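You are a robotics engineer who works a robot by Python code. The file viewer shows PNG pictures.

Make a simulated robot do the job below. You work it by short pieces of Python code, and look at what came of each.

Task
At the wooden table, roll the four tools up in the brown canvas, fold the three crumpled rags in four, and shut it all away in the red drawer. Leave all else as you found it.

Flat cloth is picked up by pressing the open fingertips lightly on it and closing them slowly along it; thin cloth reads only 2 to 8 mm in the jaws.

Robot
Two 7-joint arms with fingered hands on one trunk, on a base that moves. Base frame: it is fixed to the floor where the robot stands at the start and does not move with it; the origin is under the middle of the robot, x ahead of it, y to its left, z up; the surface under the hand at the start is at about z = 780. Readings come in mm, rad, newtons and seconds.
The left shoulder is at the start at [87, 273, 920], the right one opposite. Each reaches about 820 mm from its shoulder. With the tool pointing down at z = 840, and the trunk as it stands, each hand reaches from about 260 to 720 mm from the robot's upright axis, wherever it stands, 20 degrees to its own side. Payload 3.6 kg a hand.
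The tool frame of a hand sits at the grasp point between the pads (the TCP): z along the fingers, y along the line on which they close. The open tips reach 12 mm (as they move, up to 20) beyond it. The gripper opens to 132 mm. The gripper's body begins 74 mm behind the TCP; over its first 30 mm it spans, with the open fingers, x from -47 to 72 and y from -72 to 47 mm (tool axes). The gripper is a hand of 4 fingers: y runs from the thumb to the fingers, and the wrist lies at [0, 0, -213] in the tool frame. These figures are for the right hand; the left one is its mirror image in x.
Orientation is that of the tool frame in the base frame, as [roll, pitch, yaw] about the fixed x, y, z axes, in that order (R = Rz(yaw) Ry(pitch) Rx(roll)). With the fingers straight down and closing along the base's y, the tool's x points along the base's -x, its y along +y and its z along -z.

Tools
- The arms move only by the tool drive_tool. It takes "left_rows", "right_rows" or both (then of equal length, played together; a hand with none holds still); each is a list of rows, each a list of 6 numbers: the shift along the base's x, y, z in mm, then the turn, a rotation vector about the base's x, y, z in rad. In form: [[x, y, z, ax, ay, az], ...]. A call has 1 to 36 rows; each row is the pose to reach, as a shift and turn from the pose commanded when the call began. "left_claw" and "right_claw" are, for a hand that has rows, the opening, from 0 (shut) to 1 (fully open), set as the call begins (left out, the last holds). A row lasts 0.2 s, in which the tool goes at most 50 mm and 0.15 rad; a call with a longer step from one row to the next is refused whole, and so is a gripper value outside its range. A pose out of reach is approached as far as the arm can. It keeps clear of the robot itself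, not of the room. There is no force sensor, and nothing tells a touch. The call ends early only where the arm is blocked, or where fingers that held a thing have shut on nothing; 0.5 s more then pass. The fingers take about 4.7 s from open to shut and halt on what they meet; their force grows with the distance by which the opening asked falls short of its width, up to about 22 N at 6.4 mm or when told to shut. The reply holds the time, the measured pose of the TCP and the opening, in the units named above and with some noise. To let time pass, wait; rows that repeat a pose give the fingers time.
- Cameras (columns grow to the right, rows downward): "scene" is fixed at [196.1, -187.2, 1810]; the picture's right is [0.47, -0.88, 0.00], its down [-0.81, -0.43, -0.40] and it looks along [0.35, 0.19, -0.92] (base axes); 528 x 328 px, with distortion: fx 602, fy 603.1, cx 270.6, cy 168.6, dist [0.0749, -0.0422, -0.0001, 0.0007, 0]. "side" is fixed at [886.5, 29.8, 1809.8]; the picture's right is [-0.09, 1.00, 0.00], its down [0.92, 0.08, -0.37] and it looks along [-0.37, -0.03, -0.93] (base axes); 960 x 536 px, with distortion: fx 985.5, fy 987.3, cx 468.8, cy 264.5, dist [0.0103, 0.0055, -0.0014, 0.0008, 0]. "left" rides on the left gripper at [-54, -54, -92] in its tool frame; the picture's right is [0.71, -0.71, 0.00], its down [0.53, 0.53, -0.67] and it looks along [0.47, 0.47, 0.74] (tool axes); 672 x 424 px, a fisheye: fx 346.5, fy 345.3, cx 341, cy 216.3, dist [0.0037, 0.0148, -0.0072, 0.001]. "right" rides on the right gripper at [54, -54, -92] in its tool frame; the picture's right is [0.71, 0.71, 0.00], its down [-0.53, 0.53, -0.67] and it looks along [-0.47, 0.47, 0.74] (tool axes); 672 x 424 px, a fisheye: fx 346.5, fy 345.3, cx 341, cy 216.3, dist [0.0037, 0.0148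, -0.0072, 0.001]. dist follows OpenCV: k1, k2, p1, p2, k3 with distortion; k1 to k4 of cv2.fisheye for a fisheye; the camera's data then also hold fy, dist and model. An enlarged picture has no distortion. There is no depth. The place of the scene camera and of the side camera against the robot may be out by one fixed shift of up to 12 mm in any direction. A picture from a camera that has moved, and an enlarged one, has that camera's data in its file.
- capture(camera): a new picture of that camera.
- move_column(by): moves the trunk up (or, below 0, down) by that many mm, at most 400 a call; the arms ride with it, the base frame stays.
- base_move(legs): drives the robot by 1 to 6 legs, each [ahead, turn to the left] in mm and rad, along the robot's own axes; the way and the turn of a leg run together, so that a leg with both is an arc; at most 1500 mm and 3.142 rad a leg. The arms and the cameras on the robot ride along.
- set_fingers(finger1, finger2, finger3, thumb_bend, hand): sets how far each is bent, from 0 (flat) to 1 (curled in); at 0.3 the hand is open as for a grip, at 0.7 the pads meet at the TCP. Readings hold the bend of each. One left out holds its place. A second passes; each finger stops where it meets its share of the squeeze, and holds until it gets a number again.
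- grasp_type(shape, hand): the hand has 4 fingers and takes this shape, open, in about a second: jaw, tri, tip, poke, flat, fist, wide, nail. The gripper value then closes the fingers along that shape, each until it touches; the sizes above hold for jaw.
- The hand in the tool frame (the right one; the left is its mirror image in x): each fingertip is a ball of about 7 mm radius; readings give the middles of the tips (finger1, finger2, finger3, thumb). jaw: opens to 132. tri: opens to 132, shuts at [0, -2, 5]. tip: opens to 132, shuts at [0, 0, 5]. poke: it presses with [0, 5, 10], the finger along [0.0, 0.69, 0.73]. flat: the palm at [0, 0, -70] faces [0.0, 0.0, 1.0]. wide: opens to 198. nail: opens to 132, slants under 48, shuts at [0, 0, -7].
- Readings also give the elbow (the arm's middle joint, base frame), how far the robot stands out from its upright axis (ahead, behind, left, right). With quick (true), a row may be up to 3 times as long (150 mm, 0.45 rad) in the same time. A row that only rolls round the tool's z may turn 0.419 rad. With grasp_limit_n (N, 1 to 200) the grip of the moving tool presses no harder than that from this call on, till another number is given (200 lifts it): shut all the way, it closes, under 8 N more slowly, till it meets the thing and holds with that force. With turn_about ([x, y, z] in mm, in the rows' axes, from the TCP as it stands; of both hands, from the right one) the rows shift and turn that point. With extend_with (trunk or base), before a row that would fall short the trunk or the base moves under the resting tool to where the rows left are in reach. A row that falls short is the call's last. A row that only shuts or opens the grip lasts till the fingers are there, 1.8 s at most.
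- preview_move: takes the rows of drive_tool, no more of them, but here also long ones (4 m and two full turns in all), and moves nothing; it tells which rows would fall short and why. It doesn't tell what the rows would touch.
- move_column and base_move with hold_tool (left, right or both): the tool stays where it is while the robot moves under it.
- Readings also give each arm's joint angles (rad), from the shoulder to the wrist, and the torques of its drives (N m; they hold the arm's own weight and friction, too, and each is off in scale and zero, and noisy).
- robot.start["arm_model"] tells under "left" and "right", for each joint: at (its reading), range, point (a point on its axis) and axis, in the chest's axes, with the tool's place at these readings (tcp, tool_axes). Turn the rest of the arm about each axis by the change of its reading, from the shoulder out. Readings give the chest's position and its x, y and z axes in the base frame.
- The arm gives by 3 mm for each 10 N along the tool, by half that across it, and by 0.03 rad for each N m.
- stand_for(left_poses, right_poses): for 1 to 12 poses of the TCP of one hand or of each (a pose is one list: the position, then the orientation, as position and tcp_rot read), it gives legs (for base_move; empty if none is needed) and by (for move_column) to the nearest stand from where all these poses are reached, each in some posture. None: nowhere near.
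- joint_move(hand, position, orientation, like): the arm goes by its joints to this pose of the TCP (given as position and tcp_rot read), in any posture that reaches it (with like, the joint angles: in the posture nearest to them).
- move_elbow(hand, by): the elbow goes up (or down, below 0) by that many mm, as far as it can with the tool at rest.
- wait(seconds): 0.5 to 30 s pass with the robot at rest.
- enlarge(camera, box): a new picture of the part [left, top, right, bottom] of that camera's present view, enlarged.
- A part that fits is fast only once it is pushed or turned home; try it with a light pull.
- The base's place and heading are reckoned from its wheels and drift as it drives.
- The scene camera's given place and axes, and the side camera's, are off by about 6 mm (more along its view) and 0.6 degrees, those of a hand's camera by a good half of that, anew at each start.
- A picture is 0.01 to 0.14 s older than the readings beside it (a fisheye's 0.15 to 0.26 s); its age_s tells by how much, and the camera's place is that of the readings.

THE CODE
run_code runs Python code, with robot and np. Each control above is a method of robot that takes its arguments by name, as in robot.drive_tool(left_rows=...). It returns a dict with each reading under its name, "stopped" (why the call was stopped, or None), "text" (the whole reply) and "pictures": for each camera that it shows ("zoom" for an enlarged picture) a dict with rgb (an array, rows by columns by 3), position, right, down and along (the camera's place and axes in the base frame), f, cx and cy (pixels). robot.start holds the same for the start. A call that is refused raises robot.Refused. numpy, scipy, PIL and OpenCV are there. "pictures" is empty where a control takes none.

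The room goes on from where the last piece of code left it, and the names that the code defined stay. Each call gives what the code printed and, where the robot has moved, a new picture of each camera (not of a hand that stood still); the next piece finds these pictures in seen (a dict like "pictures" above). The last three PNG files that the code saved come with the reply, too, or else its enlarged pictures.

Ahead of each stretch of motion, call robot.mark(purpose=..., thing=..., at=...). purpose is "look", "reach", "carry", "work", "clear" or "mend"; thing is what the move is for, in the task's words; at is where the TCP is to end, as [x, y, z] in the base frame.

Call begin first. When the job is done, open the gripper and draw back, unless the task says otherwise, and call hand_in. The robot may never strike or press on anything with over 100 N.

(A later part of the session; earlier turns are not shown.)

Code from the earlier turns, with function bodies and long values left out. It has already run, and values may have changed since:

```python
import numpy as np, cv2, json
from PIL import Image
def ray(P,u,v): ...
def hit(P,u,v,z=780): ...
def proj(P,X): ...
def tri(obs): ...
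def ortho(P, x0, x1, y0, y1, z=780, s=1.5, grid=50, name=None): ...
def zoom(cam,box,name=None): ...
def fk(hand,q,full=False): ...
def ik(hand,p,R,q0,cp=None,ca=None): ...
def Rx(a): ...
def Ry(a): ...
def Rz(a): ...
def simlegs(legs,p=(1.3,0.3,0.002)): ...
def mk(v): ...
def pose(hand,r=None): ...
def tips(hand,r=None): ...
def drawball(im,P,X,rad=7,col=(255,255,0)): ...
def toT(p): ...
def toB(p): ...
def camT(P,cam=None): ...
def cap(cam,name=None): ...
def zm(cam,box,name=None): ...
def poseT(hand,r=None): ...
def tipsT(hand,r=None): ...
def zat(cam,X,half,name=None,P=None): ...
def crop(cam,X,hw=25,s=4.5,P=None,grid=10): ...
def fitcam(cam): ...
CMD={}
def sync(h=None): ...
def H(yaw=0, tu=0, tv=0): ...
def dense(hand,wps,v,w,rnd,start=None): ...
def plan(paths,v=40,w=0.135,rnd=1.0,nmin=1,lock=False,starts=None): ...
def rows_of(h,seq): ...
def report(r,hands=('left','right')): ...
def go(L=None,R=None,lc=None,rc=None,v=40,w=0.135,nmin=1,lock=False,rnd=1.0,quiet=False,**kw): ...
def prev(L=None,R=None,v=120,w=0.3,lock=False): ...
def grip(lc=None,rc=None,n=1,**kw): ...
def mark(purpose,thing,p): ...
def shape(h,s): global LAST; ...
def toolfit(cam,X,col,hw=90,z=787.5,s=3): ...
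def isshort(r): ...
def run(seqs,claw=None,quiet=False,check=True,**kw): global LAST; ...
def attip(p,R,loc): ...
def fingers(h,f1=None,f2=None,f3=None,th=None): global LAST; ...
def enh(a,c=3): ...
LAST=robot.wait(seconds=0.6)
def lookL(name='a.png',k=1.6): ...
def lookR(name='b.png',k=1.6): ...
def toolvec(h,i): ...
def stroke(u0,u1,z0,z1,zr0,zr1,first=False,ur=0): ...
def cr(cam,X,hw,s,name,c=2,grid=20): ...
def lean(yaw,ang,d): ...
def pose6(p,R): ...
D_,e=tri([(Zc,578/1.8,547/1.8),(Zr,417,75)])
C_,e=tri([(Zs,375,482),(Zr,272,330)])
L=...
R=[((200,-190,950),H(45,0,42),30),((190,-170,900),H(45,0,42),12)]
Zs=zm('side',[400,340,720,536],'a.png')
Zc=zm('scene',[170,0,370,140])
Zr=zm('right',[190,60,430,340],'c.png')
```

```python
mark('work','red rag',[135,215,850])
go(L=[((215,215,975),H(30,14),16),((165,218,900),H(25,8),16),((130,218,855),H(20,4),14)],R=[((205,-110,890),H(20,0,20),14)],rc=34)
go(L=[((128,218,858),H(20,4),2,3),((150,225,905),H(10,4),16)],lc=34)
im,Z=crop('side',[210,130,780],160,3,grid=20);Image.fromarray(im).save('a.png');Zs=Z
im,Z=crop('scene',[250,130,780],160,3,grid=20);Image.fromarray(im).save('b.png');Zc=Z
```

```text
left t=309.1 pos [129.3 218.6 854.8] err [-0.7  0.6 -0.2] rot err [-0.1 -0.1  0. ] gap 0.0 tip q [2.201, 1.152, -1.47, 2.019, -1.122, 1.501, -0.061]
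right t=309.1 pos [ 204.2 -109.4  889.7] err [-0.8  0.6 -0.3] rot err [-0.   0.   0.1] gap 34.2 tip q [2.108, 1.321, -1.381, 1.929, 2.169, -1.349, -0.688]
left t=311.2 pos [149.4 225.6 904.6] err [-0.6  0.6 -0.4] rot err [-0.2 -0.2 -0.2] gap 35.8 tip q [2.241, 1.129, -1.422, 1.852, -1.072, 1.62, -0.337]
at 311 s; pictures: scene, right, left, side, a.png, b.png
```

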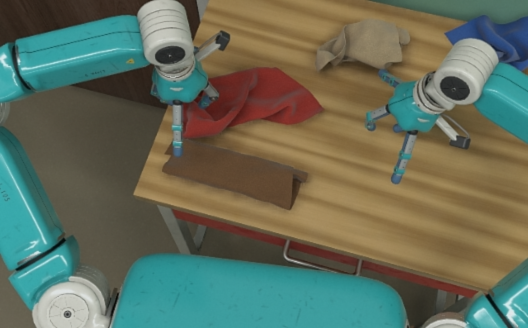

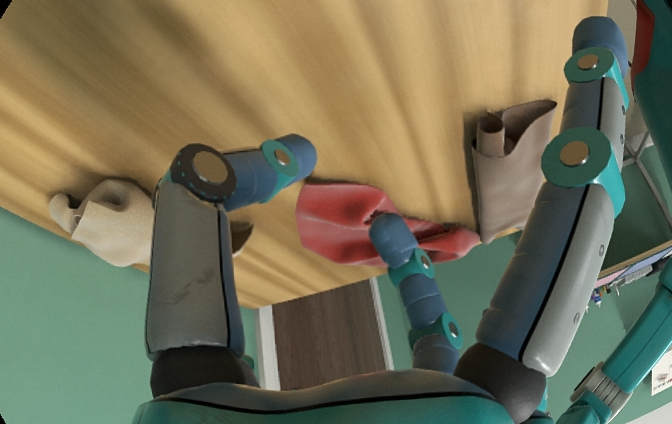

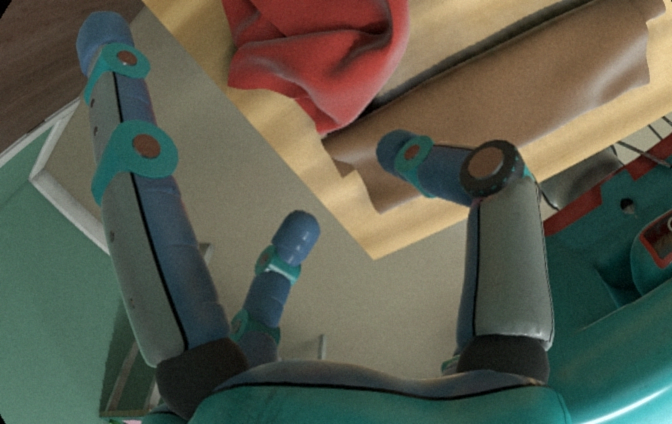

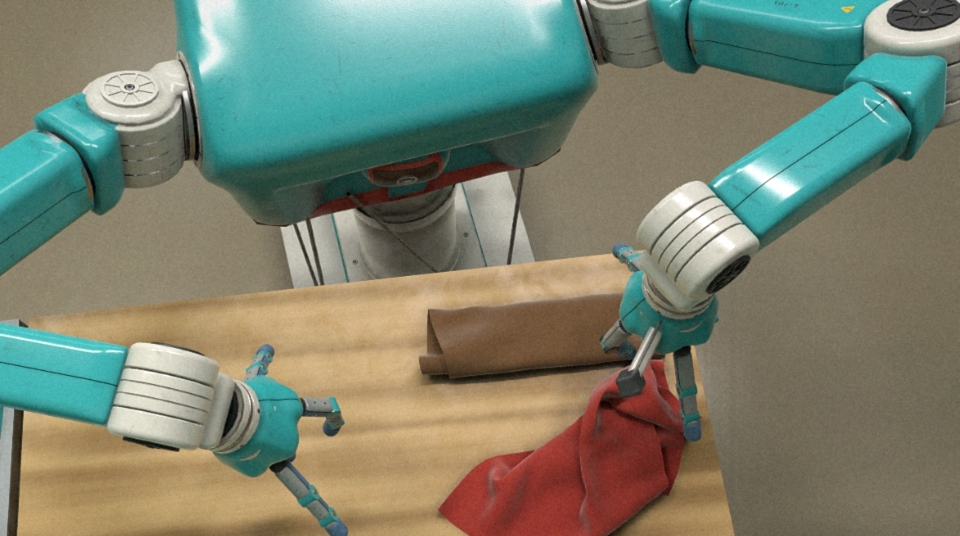

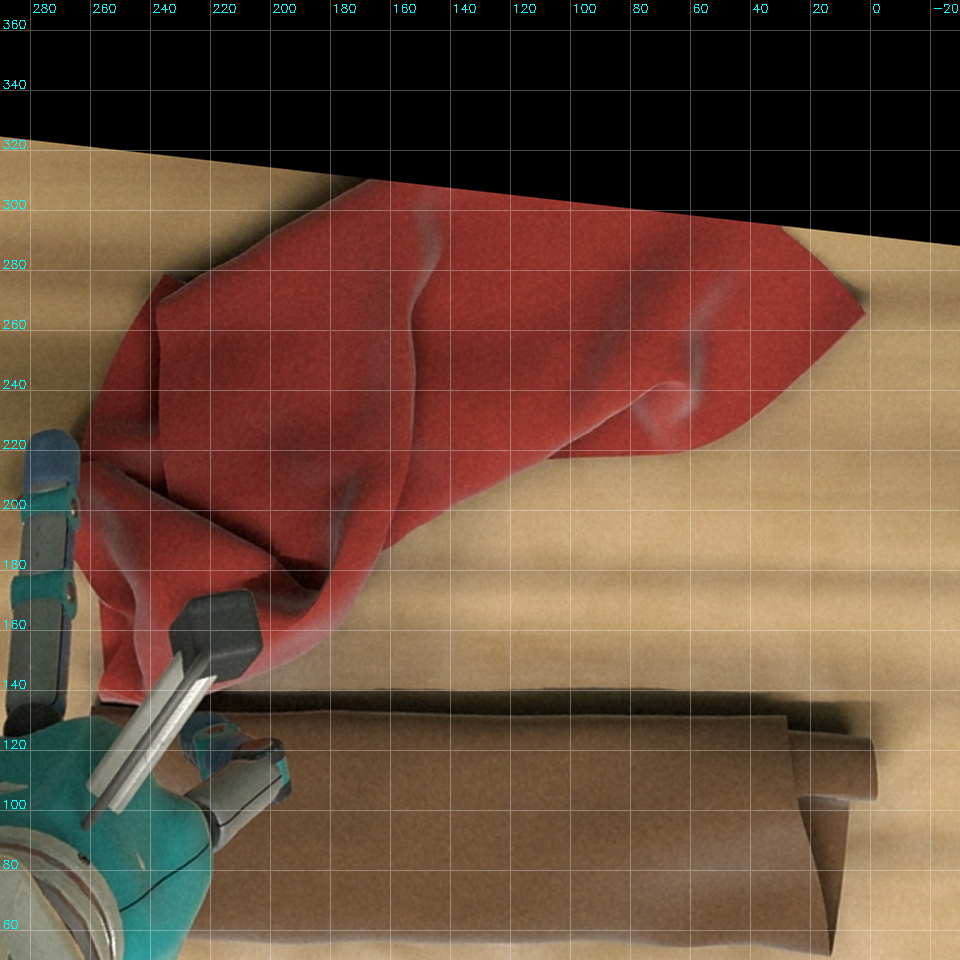

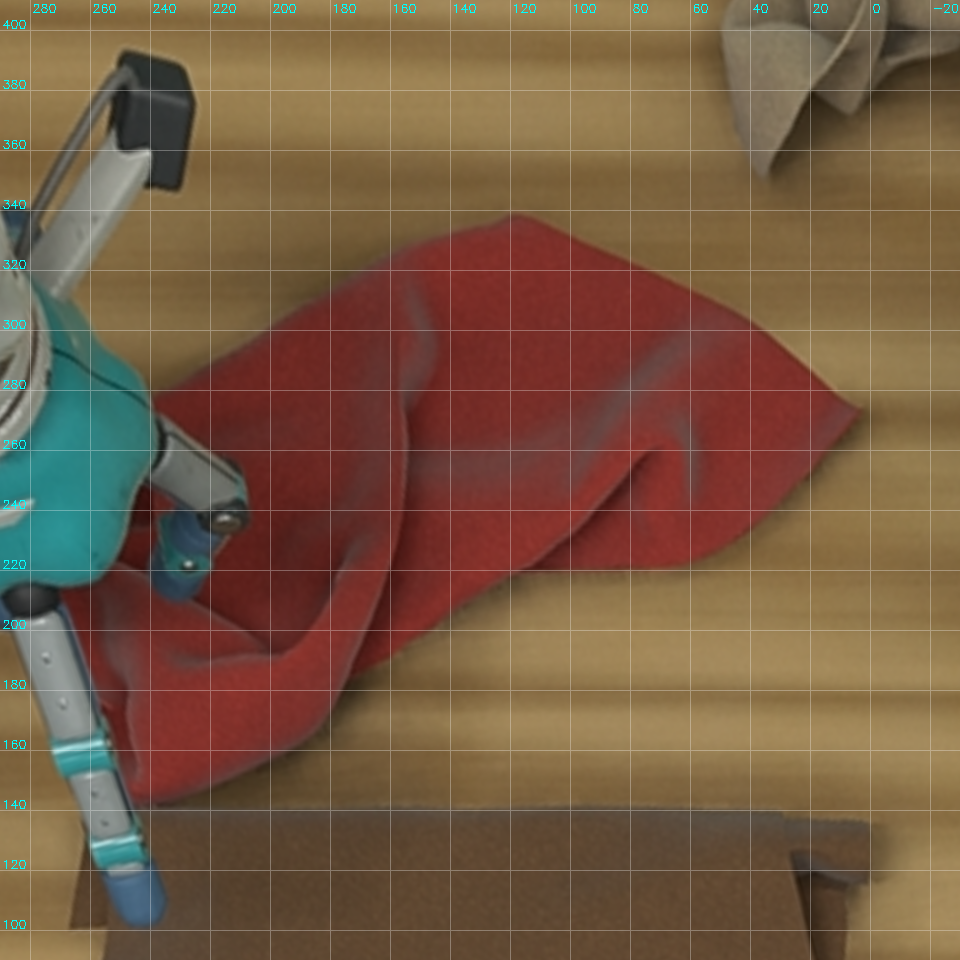

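```python
mark('work','red rag',[240,190,796])
Rt=H(0,0,7);th=[0,-24,5]
RD_=H(90+0,0,0)
go(L=[attip([250,222,830],Rt,th)+(30,),attip([254,225,797],Rt,th)+(10,),attip([254,225,788],Rt,th)+(4,)],R=[((235,-30,870),H(-20,0,8),25),((262,8,835),H(-45,0,4),15)])
print(tipsT('left'))
go(L=[attip([236,168,788.5],Rt,th)+(8,),attip([240,172,815],Rt,th)+(10,)],rnd=0)
im,Z=crop('side',[240,150,780],130,3.6,grid=20);Image.fromarray(im).save('a.png')
im,Z=crop('left',[265,225,780],55,8,grid=10);Image.fromarray(enh(im,2)).save('b.png')
im,Z=crop('right',[265,25,781],55,8,grid=10);Image.fromarray(enh(im,2)).save('c.png')
```

```text
left t=313.6 pos [253.4 248.6 795.6] err [-0.6  0.4 -0.3] rot err [ 0.  -0.  -0.2] gap 35.8 tip q [2.046, 0.876, -1.564, 1.478, -1.286, 1.583, -0.731]
right t=313.6 pos [261.    8.6 835.3] err [-1.   0.6  0.3] rot err [-0.1  0.2 -0.2] gap 34.2 tip q [2.244, 0.731, -1.676, 1.429, 2.138, -1.396, 0.44]
[[348.31 247.07 802.3 ]
 [254.1  272.99 793.26]
 [157.51 247.22 804.76]
 [253.64 226.48 787.23]]
left t=316.1 pos [239.9 196.1 822.6] err [-0.1  0.9 -0.3] rot err [-0.1  0.1 -0.2] gap 35.6 tip q [2.107, 0.787, -1.52, 1.47, -1.237, 1.634, -0.628]
at 316 s; pictures: scene, right, left, side, a.png, b.png, c.png
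```

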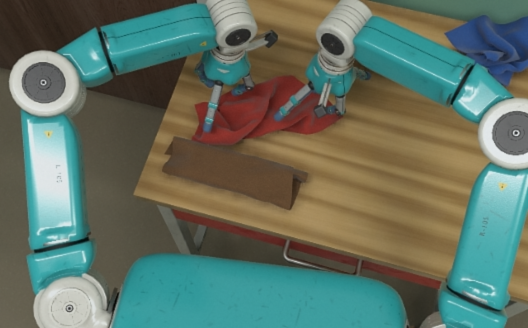

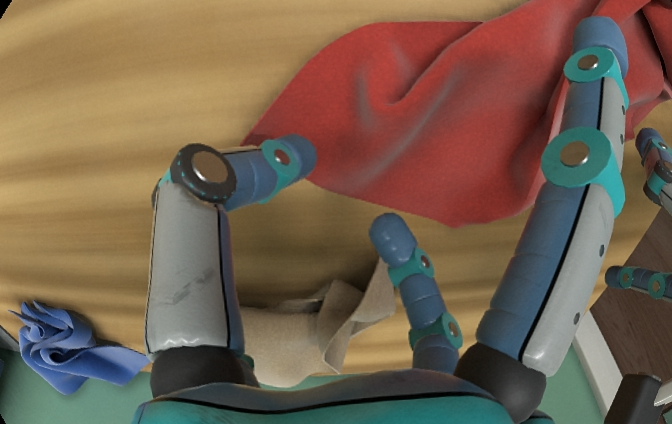

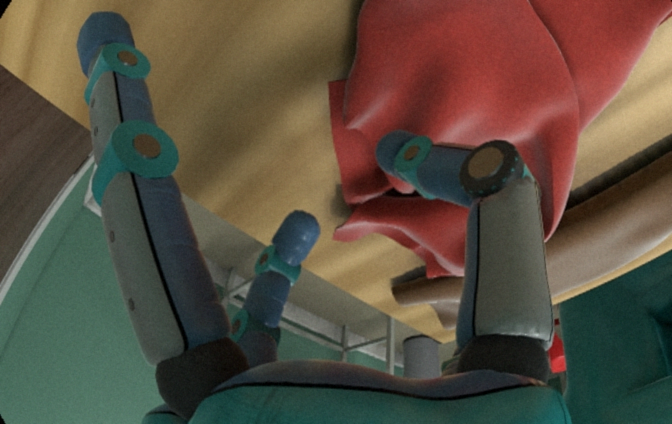

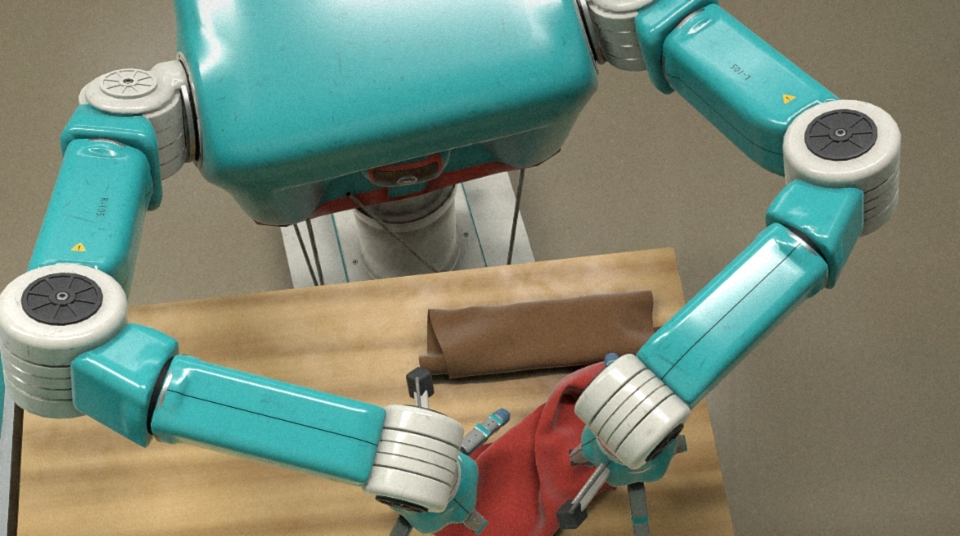

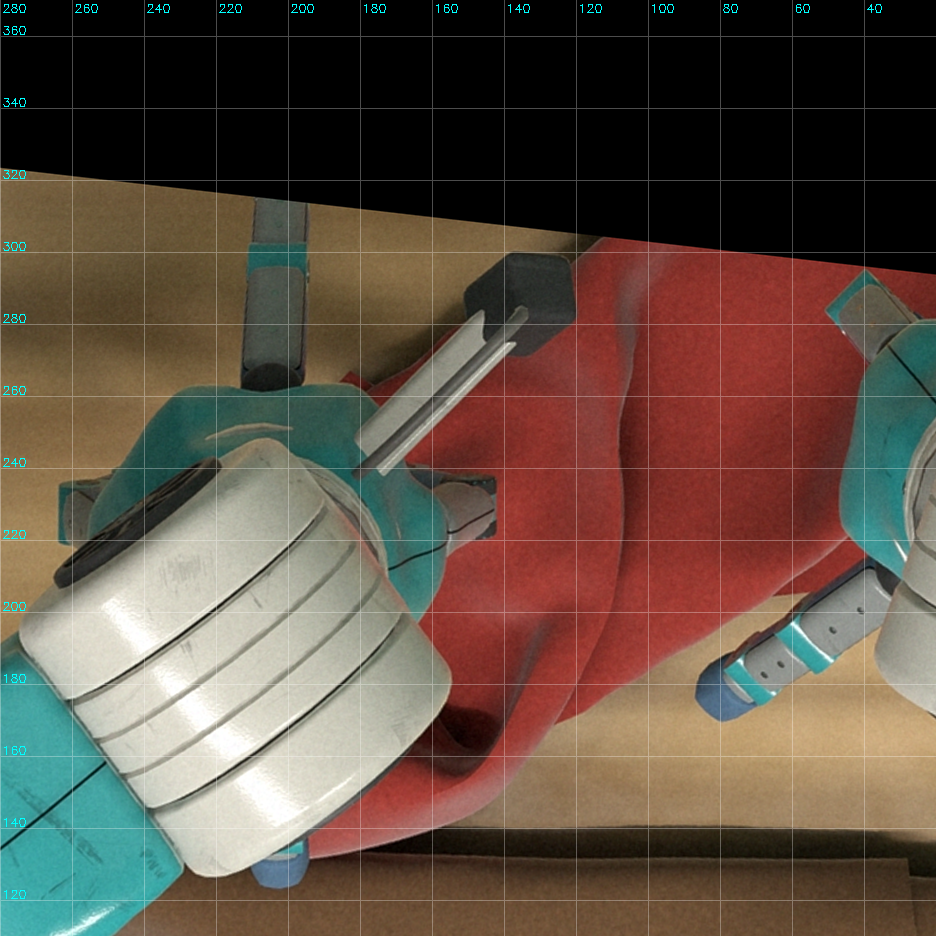

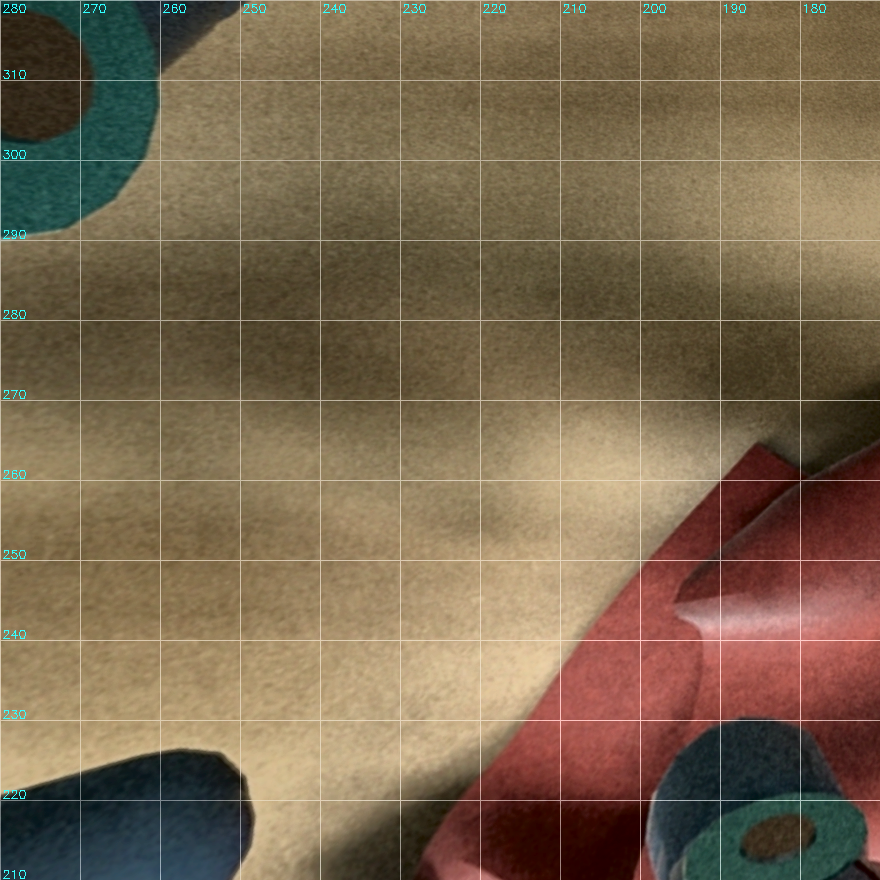

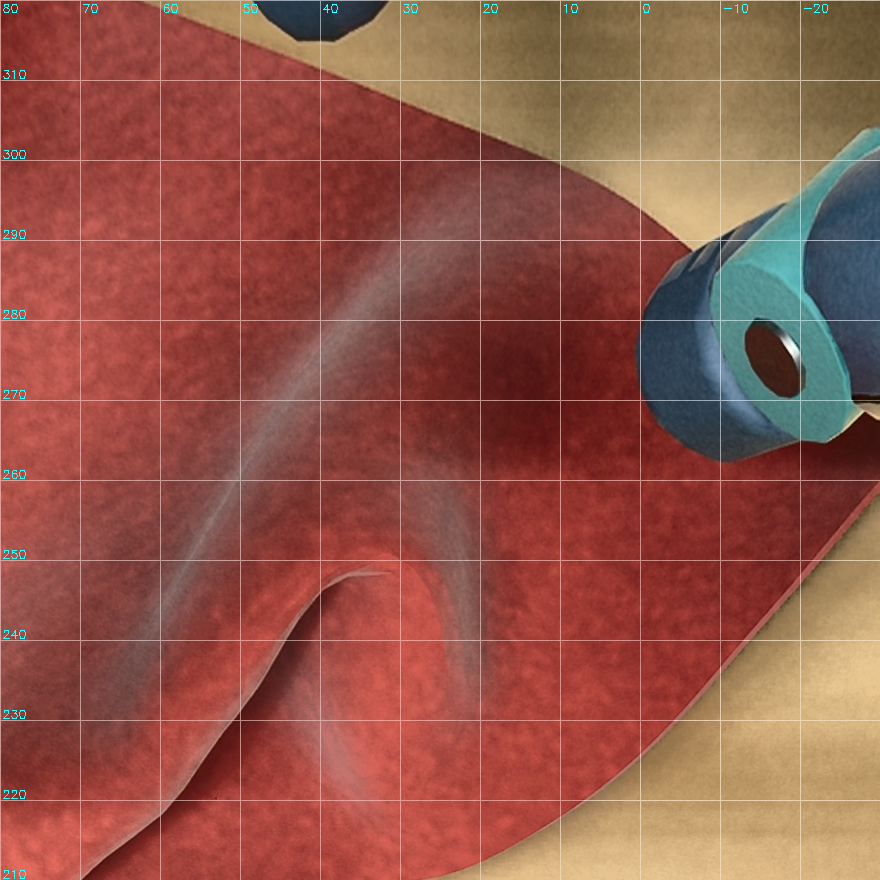

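```python
import time, inspect
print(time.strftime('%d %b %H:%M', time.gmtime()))
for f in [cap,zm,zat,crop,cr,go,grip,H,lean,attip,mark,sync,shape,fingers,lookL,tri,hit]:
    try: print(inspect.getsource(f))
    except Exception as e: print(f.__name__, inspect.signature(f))
cap('scene','a'); cap('side','b')
```

```text
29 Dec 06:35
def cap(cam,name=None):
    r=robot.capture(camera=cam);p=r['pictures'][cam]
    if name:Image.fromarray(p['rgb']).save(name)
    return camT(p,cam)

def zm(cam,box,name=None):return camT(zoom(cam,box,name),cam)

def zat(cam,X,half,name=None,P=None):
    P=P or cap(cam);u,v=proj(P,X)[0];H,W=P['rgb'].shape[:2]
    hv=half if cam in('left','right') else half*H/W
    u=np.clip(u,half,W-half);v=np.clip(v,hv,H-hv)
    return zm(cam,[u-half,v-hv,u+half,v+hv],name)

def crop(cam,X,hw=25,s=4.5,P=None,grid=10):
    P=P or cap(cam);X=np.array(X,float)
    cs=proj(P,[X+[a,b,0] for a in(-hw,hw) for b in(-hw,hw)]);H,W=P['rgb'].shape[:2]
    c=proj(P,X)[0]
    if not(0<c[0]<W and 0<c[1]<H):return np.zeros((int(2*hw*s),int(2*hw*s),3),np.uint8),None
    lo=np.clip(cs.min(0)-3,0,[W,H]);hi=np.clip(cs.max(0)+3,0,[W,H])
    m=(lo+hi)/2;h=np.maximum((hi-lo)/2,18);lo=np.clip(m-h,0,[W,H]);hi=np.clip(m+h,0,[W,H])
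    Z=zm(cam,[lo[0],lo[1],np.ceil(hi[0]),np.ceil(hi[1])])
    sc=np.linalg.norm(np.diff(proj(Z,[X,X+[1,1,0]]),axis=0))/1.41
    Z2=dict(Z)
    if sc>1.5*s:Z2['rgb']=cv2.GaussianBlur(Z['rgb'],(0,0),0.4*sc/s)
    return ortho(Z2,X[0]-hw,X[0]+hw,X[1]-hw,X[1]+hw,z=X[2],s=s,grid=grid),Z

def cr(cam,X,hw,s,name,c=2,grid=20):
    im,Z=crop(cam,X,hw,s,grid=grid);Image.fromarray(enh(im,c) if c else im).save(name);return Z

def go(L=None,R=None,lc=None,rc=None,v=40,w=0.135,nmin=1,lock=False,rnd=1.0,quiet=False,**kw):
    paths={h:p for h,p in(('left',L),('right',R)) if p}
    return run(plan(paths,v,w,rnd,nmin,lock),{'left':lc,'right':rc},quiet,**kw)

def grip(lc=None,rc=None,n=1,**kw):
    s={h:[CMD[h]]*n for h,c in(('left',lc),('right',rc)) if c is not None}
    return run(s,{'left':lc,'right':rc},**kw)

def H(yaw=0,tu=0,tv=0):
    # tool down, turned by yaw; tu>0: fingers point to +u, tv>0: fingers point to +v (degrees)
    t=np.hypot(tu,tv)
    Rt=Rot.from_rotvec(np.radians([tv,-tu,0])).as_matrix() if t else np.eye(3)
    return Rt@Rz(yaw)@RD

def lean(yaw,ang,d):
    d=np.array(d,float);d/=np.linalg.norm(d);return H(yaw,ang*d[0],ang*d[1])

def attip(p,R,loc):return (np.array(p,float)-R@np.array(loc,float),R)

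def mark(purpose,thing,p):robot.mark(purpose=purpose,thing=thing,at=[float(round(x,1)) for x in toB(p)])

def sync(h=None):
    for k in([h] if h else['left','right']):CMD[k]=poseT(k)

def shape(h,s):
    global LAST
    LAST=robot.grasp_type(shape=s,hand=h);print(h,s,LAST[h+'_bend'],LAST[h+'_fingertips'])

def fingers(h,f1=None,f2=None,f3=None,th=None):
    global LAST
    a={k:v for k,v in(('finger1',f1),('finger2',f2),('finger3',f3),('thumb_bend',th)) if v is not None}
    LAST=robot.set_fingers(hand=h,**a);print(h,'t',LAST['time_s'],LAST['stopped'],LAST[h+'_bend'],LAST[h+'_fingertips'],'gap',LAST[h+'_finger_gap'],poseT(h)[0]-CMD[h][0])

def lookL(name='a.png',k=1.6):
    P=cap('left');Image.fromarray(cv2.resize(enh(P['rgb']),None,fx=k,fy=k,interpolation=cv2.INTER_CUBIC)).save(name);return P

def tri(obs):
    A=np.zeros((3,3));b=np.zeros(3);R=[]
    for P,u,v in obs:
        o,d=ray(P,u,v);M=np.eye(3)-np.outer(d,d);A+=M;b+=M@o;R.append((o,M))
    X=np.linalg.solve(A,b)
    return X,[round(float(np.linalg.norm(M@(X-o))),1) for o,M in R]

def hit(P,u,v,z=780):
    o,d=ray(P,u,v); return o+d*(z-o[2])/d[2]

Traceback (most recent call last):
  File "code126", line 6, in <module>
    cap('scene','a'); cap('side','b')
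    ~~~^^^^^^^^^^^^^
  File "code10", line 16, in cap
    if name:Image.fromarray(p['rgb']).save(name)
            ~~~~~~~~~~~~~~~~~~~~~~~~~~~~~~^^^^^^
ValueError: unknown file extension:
at 316 s; pictures: none, as the robot has not moved
```

```python
Ps=cap('scene');Pd=cap('side')
Image.fromarray(cv2.resize(Ps['rgb'],None,fx=2,fy=2,interpolation=cv2.INTER_CUBIC)).save('a.png')
Image.fromarray(Pd['rgb']).save('b.png')
cr('scene',[230,90,785],170,3,'c.png')
```

```text
at 316 s; pictures: a.png, b.png, c.png
```

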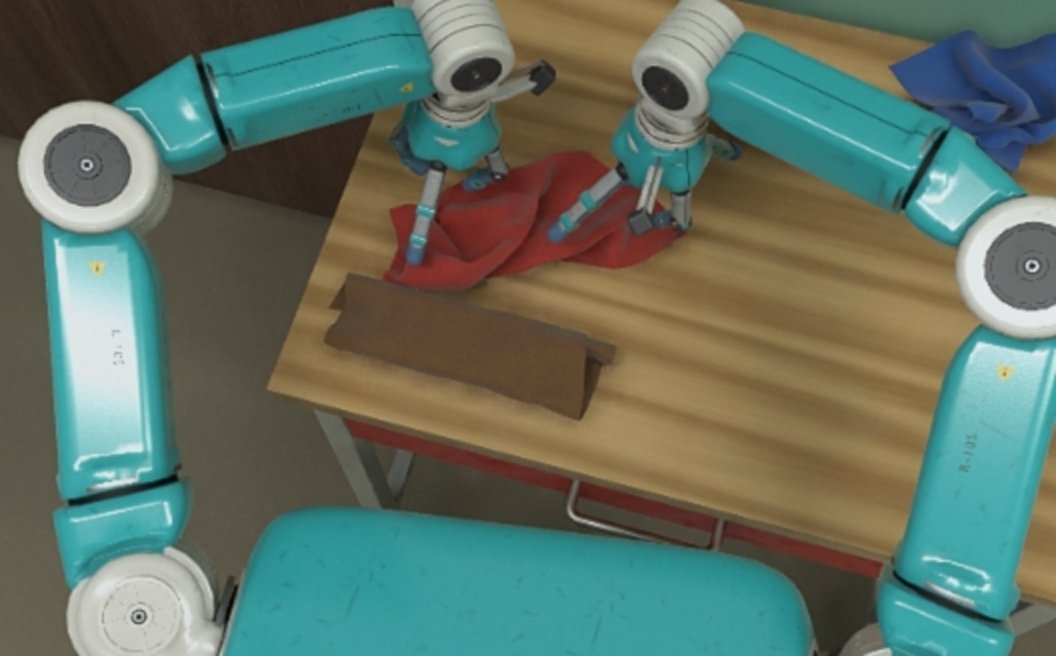

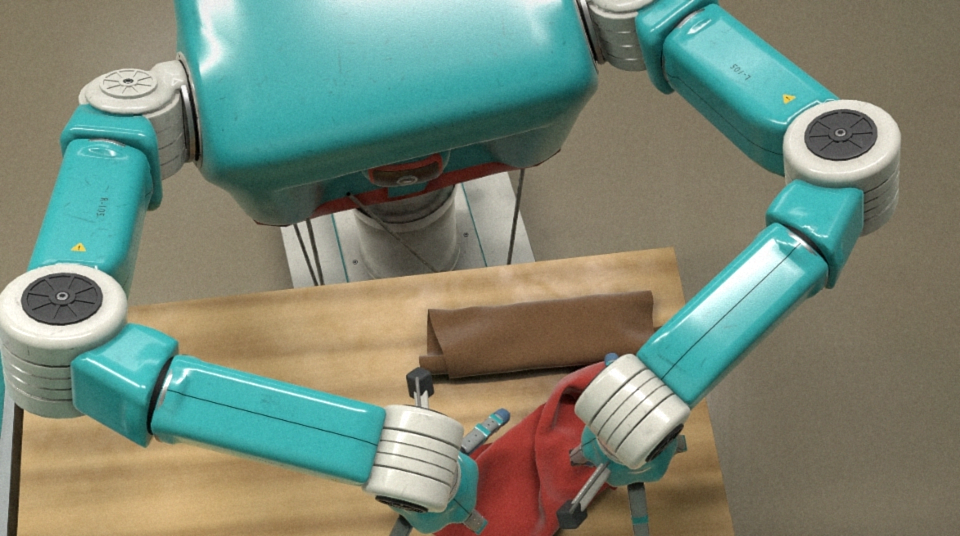

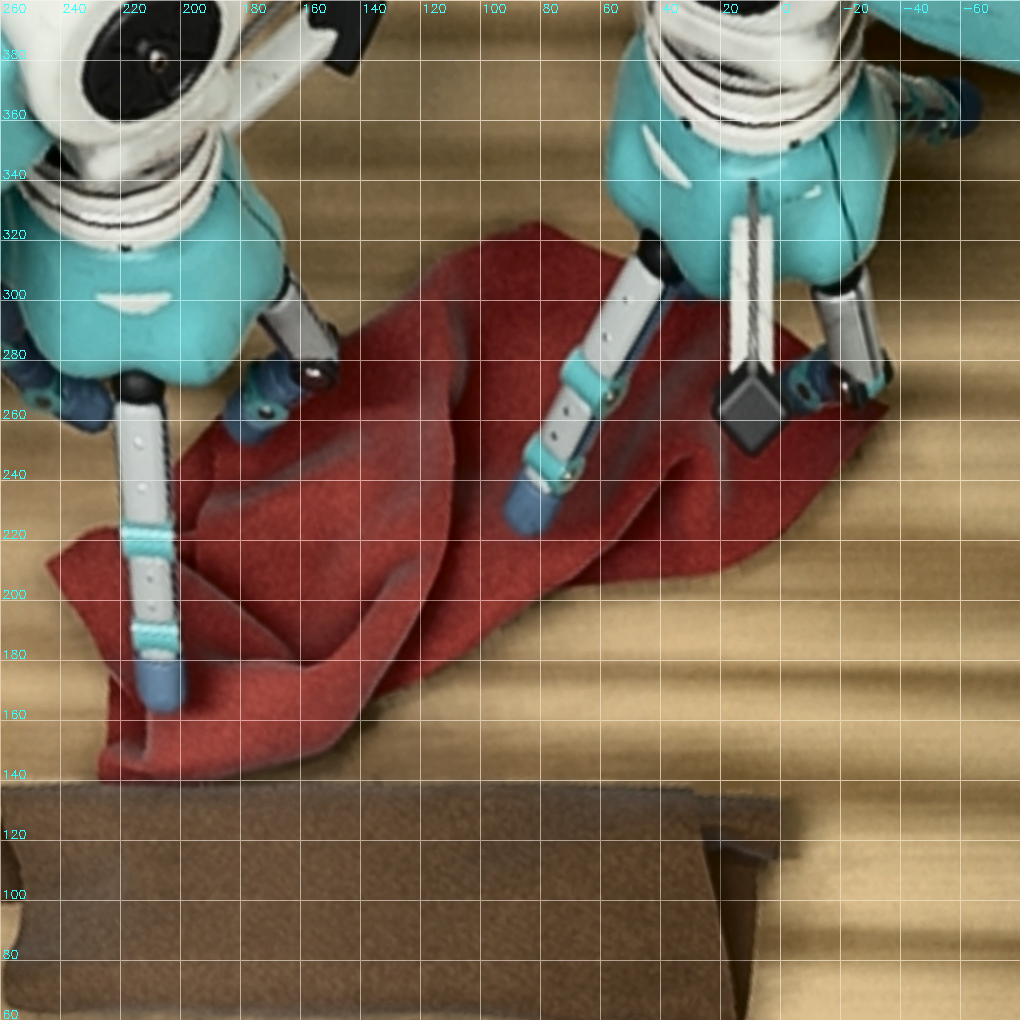

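```python
PL=lookL('a.png');PR=lookR('b.png')
im=ortho(PL,110,350,-60,290,z=785,s=3,grid=20);Image.fromarray(enh(im,2)).save('c.png')
print(tipsT('left'),tipsT('right'))
```

```text
[[334.79 194.54 829.11]
 [240.56 220.44 820.21]
 [143.99 194.69 831.95]
 [240.09 173.92 814.27]] [[194.33  75.81 848.48]
 [277.97  25.43 830.52]
 [328.67 -57.77 836.81]
 [245.46  -7.46 828.31]]
at 316 s; pictures: a.png, b.png, c.png
```

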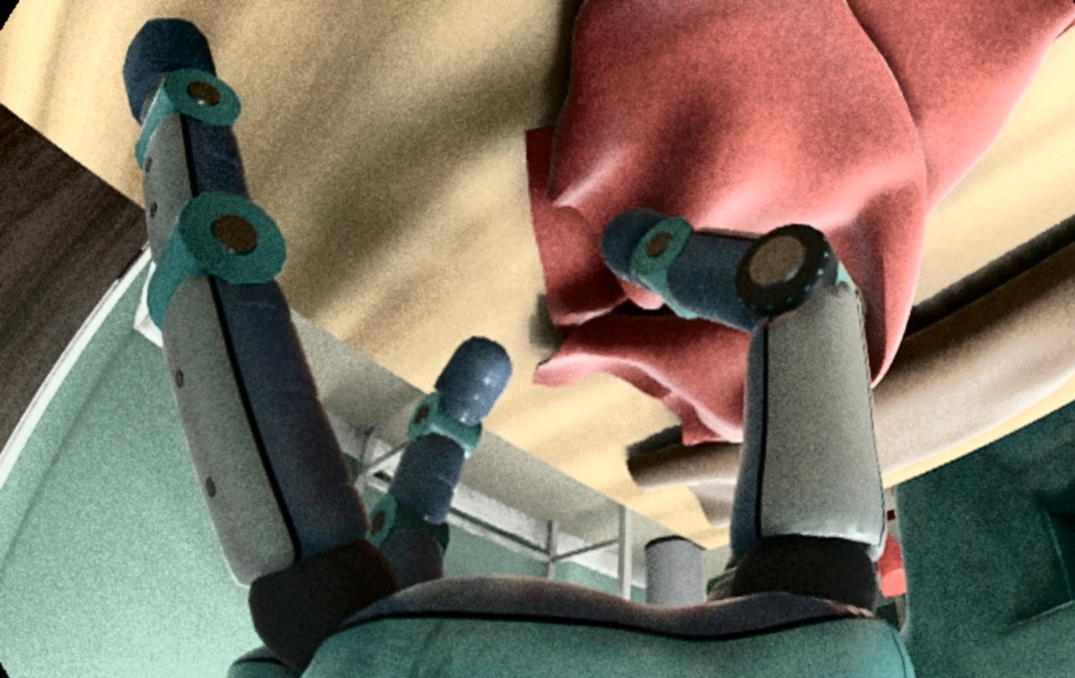

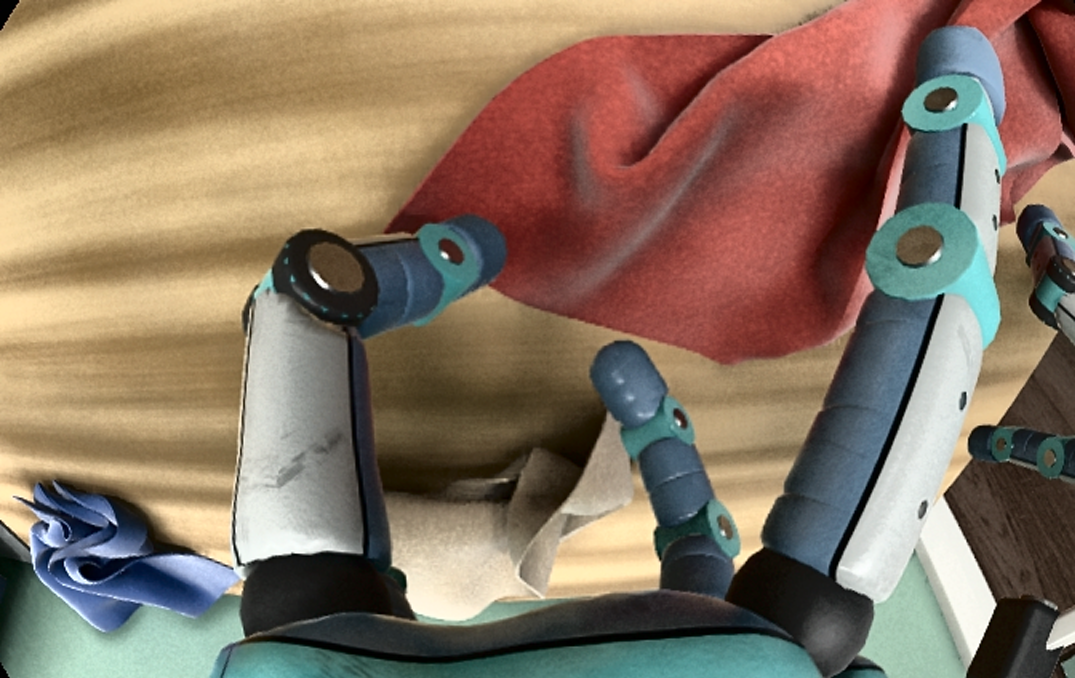

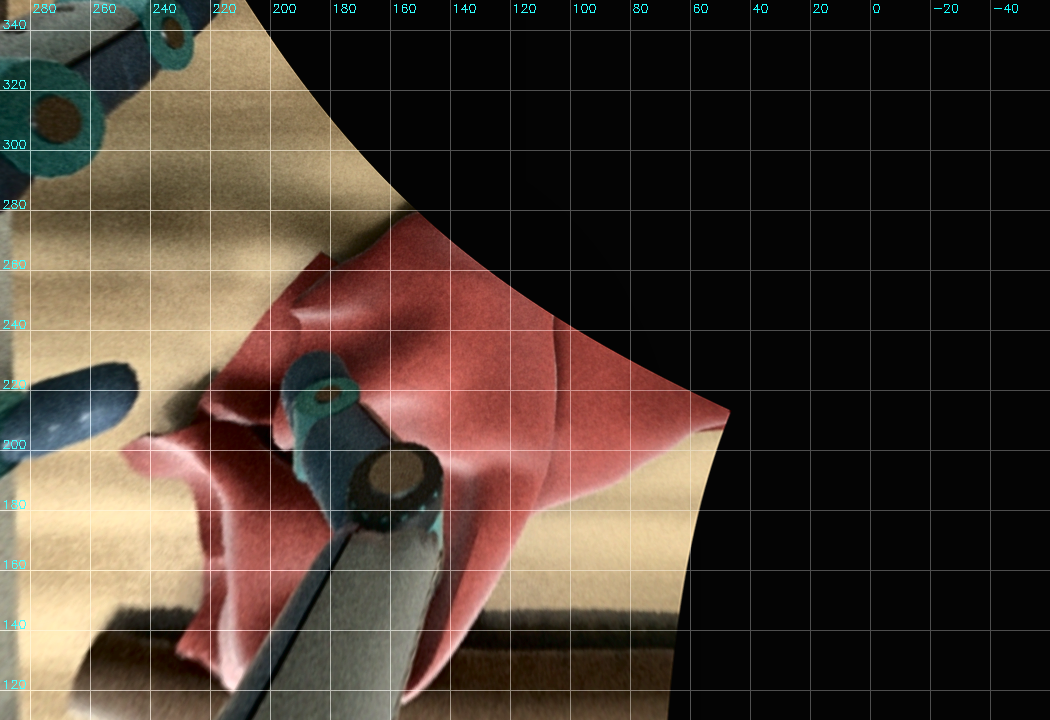

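```python
Z1=zm('left',[300,60,500,300],'a.png')
Z2=zat('scene',[195,205,790],42,'b.png')
Z3=zat('side',[195,205,790],90,'c.png')
print(Z1['rgb'].shape,Z2['rgb'].shape,Z3['rgb'].shape)
```

```text
(672, 672, 3) (328, 528, 3) (538, 960, 3)
at 316 s; pictures: a.png, b.png, c.png
```

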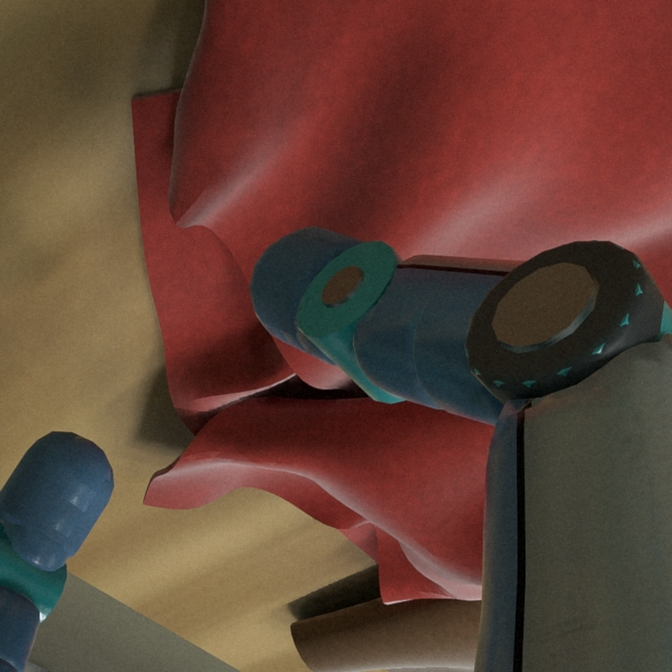

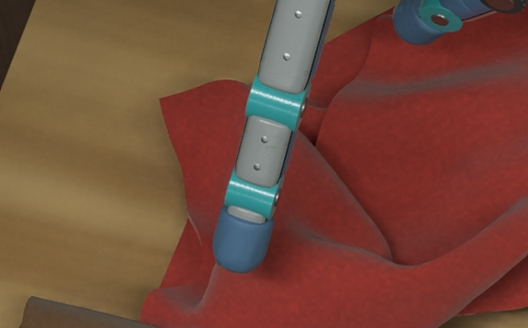

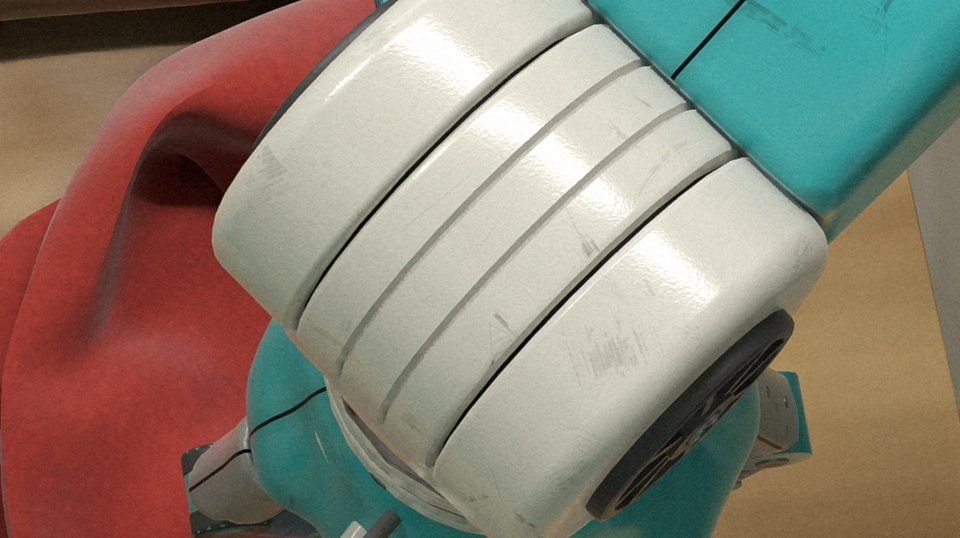

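```python
print('A',tri([(Z1,143,504),(Z2,160,99)]))
print('edge pts',hit(Z2,236,81,797),hit(Z2,187,205,797),hit(Z2,143,300,790))
Zr=cr('right',[250,10,781],75,6,'a.png',grid=10)
Zs=cr('scene',[205,225,790],55,8,'b.png',grid=10)
print(CMD['left'][0],CMD['right'][0],LAST['left_joints'] if 'left_joints' in LAST else [k for k in LAST.keys()])
```

```text
A (array([206.8 , 241.57, 794.52]), [0.1, 0.1])
edge pts [217.74 220.89 797.  ] [173.61 221.73 797.  ] [143.26 226.11 790.  ]
[240.   195.21 822.89] [262.   8. 835.] ['stopped', 'text', 'time_s', 'left_position', 'left_tcp_rot', 'left_finger_gap', 'left_shape', 'left_bend', 'left_fingertips', 'left_joint angles', 'left_joint torques', 'left_elbow', 'right_position', 'right_tcp_rot', 'right_finger_gap', 'right_shape', 'right_bend', 'right_fingertips', 'right_joint angles', 'right_joint torques', 'right_elbow', "left joints allow a turn about the tool's z of", 'trunk travel left (down, up)', 'robot x, y, heading', 'stands out', 'chest position', 'chest axes', 'pictures']
at 316 s; pictures: a.png, b.png
```

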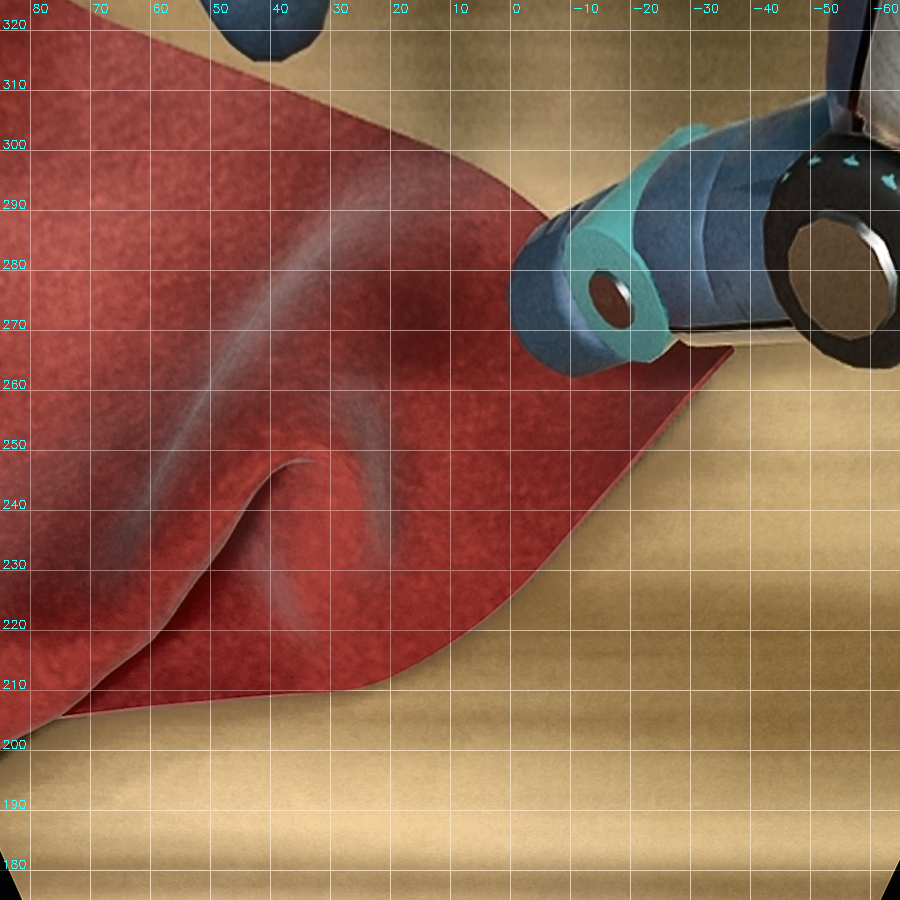

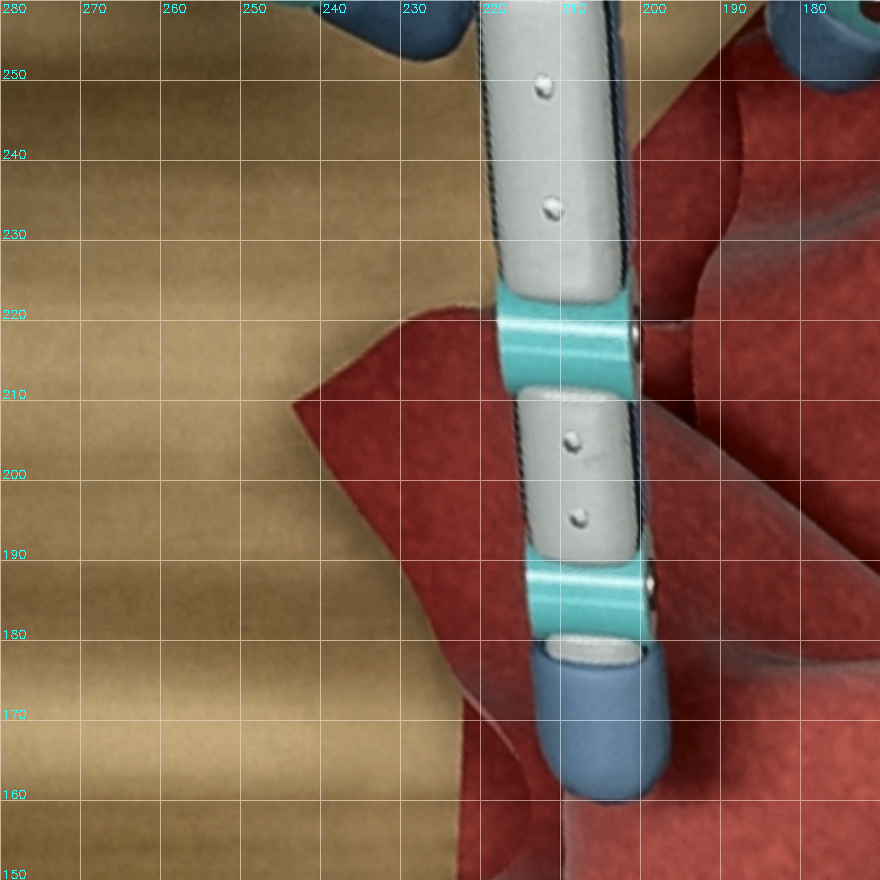

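```python
def curve3(P1,c1,P2,c2):
    c2=np.array(c2,float);t=np.r_[0,np.cumsum(np.linalg.norm(np.diff(c2,axis=0),axis=1))];ts=np.linspace(0,t[-1],200)
    q=np.stack([np.interp(ts,t,c2[:,0]),np.interp(ts,t,c2[:,1])],1)
    for (u,v) in c1:
        r=[tri([(P1,u,v),(P2,a,b)]) for a,b in q]
        e=[]
        for X,_ in r:
            o,d=ray(P1,u,v);e.append(np.linalg.norm((X-o)-d*((X-o)@d)))
        i=int(np.argmin(e));print((u,v),r[i][0],round(e[i],2),q[i])
print('near');curve3(Z2,[(168,130),(178,160),(186,200)],Z1,[(143,504),(185,510),(215,500),(245,488),(300,505),(345,530),(375,525)])
print('far');curve3(Z2,[(190,88),(215,81),(245,83)],Z1,[(143,504),(152,478),(175,462),(195,435),(225,405),(290,378)])
print(LAST['left_joint angles'],LAST['right_joint angles'])
Z1b=zm('left',[320,195,440,290],'a.png')
```

```text
near
(168, 130) [198.15 236.35 792.99] 0.06 [189.28 508.57]
(178, 160) [191.85 231.76 787.77] 0.05 [225.38 495.85]
(186, 200) [181.05 225.95 784.61] 0.01 [277.92 498.18]
far
(190, 88) [211.92 233.63 796.57] 0.03 [149.97 483.86]
(215, 81) [214.95 226.41 799.05] 0.01 [163.57 469.95]
(245, 83) [216.94 217.61 798.69] 0.0 [189.06 443.02]
[2.107, 0.787, -1.52, 1.47, -1.237, 1.634, -0.628] [2.243, 0.731, -1.676, 1.428, 2.136, -1.396, 0.435]
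at 316 s; pictures: a.png
```

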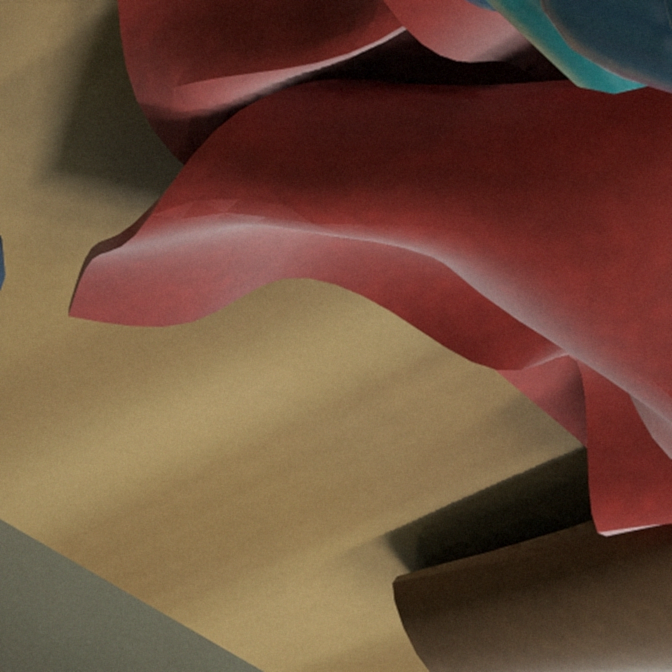

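```python
RL=H(90,0,-6);RR=lean(35,2,(0.82,0.57))
mark('reach','red rag',[202,230,796])
go(L=[((222,212,838),H(45,0,0)),((202,230,826),RL,12),attip([202,230,790.5],RL,[0,0,5])+(8,)],
   R=[((245,12,838),H(-5,0,2)),((229,16,822),RR,12),attip([229,16,793],RR,[0,0,5])+(8,)],lc=34,rc=34,lock=True)
print(tipsT('left'),tipsT('right'))
zat('left',[202,230,791],80,'a.png');zat('right',[229,16,783],80,'b.png');zat('scene',[202,230,791],30,'c.png')
```

```text
left t=319.7 pos [200.8 231.8 794.9] err [-1.2  1.3 -0.6] rot err [-0.   0.  -0.2] gap 35.6 tip q [2.128, 1.066, -1.669, 1.754, -1.093, 1.326, 0.878]
right t=319.7 pos [228.5  16.6 797.8] err [-0.3  0.7 -0.2] rot err [0.  0.1 0.2] gap 34.2 tip q [2.119, 0.714, -1.524, 1.59, 1.944, -1.436, -0.749]
[[201.57 326.92 791.72]
 [176.86 231.98 789.58]
 [200.97 137.44 814.2 ]
 [223.76 231.45 789.29]] [[149.78 -38.38 803.73]
 [215.2   35.48 792.73]
 [304.87  70.97 808.  ]
 [242.1   -2.2  792.67]]
at 320 s; pictures: scene, right, left, side, a.png, b.png, c.png
```

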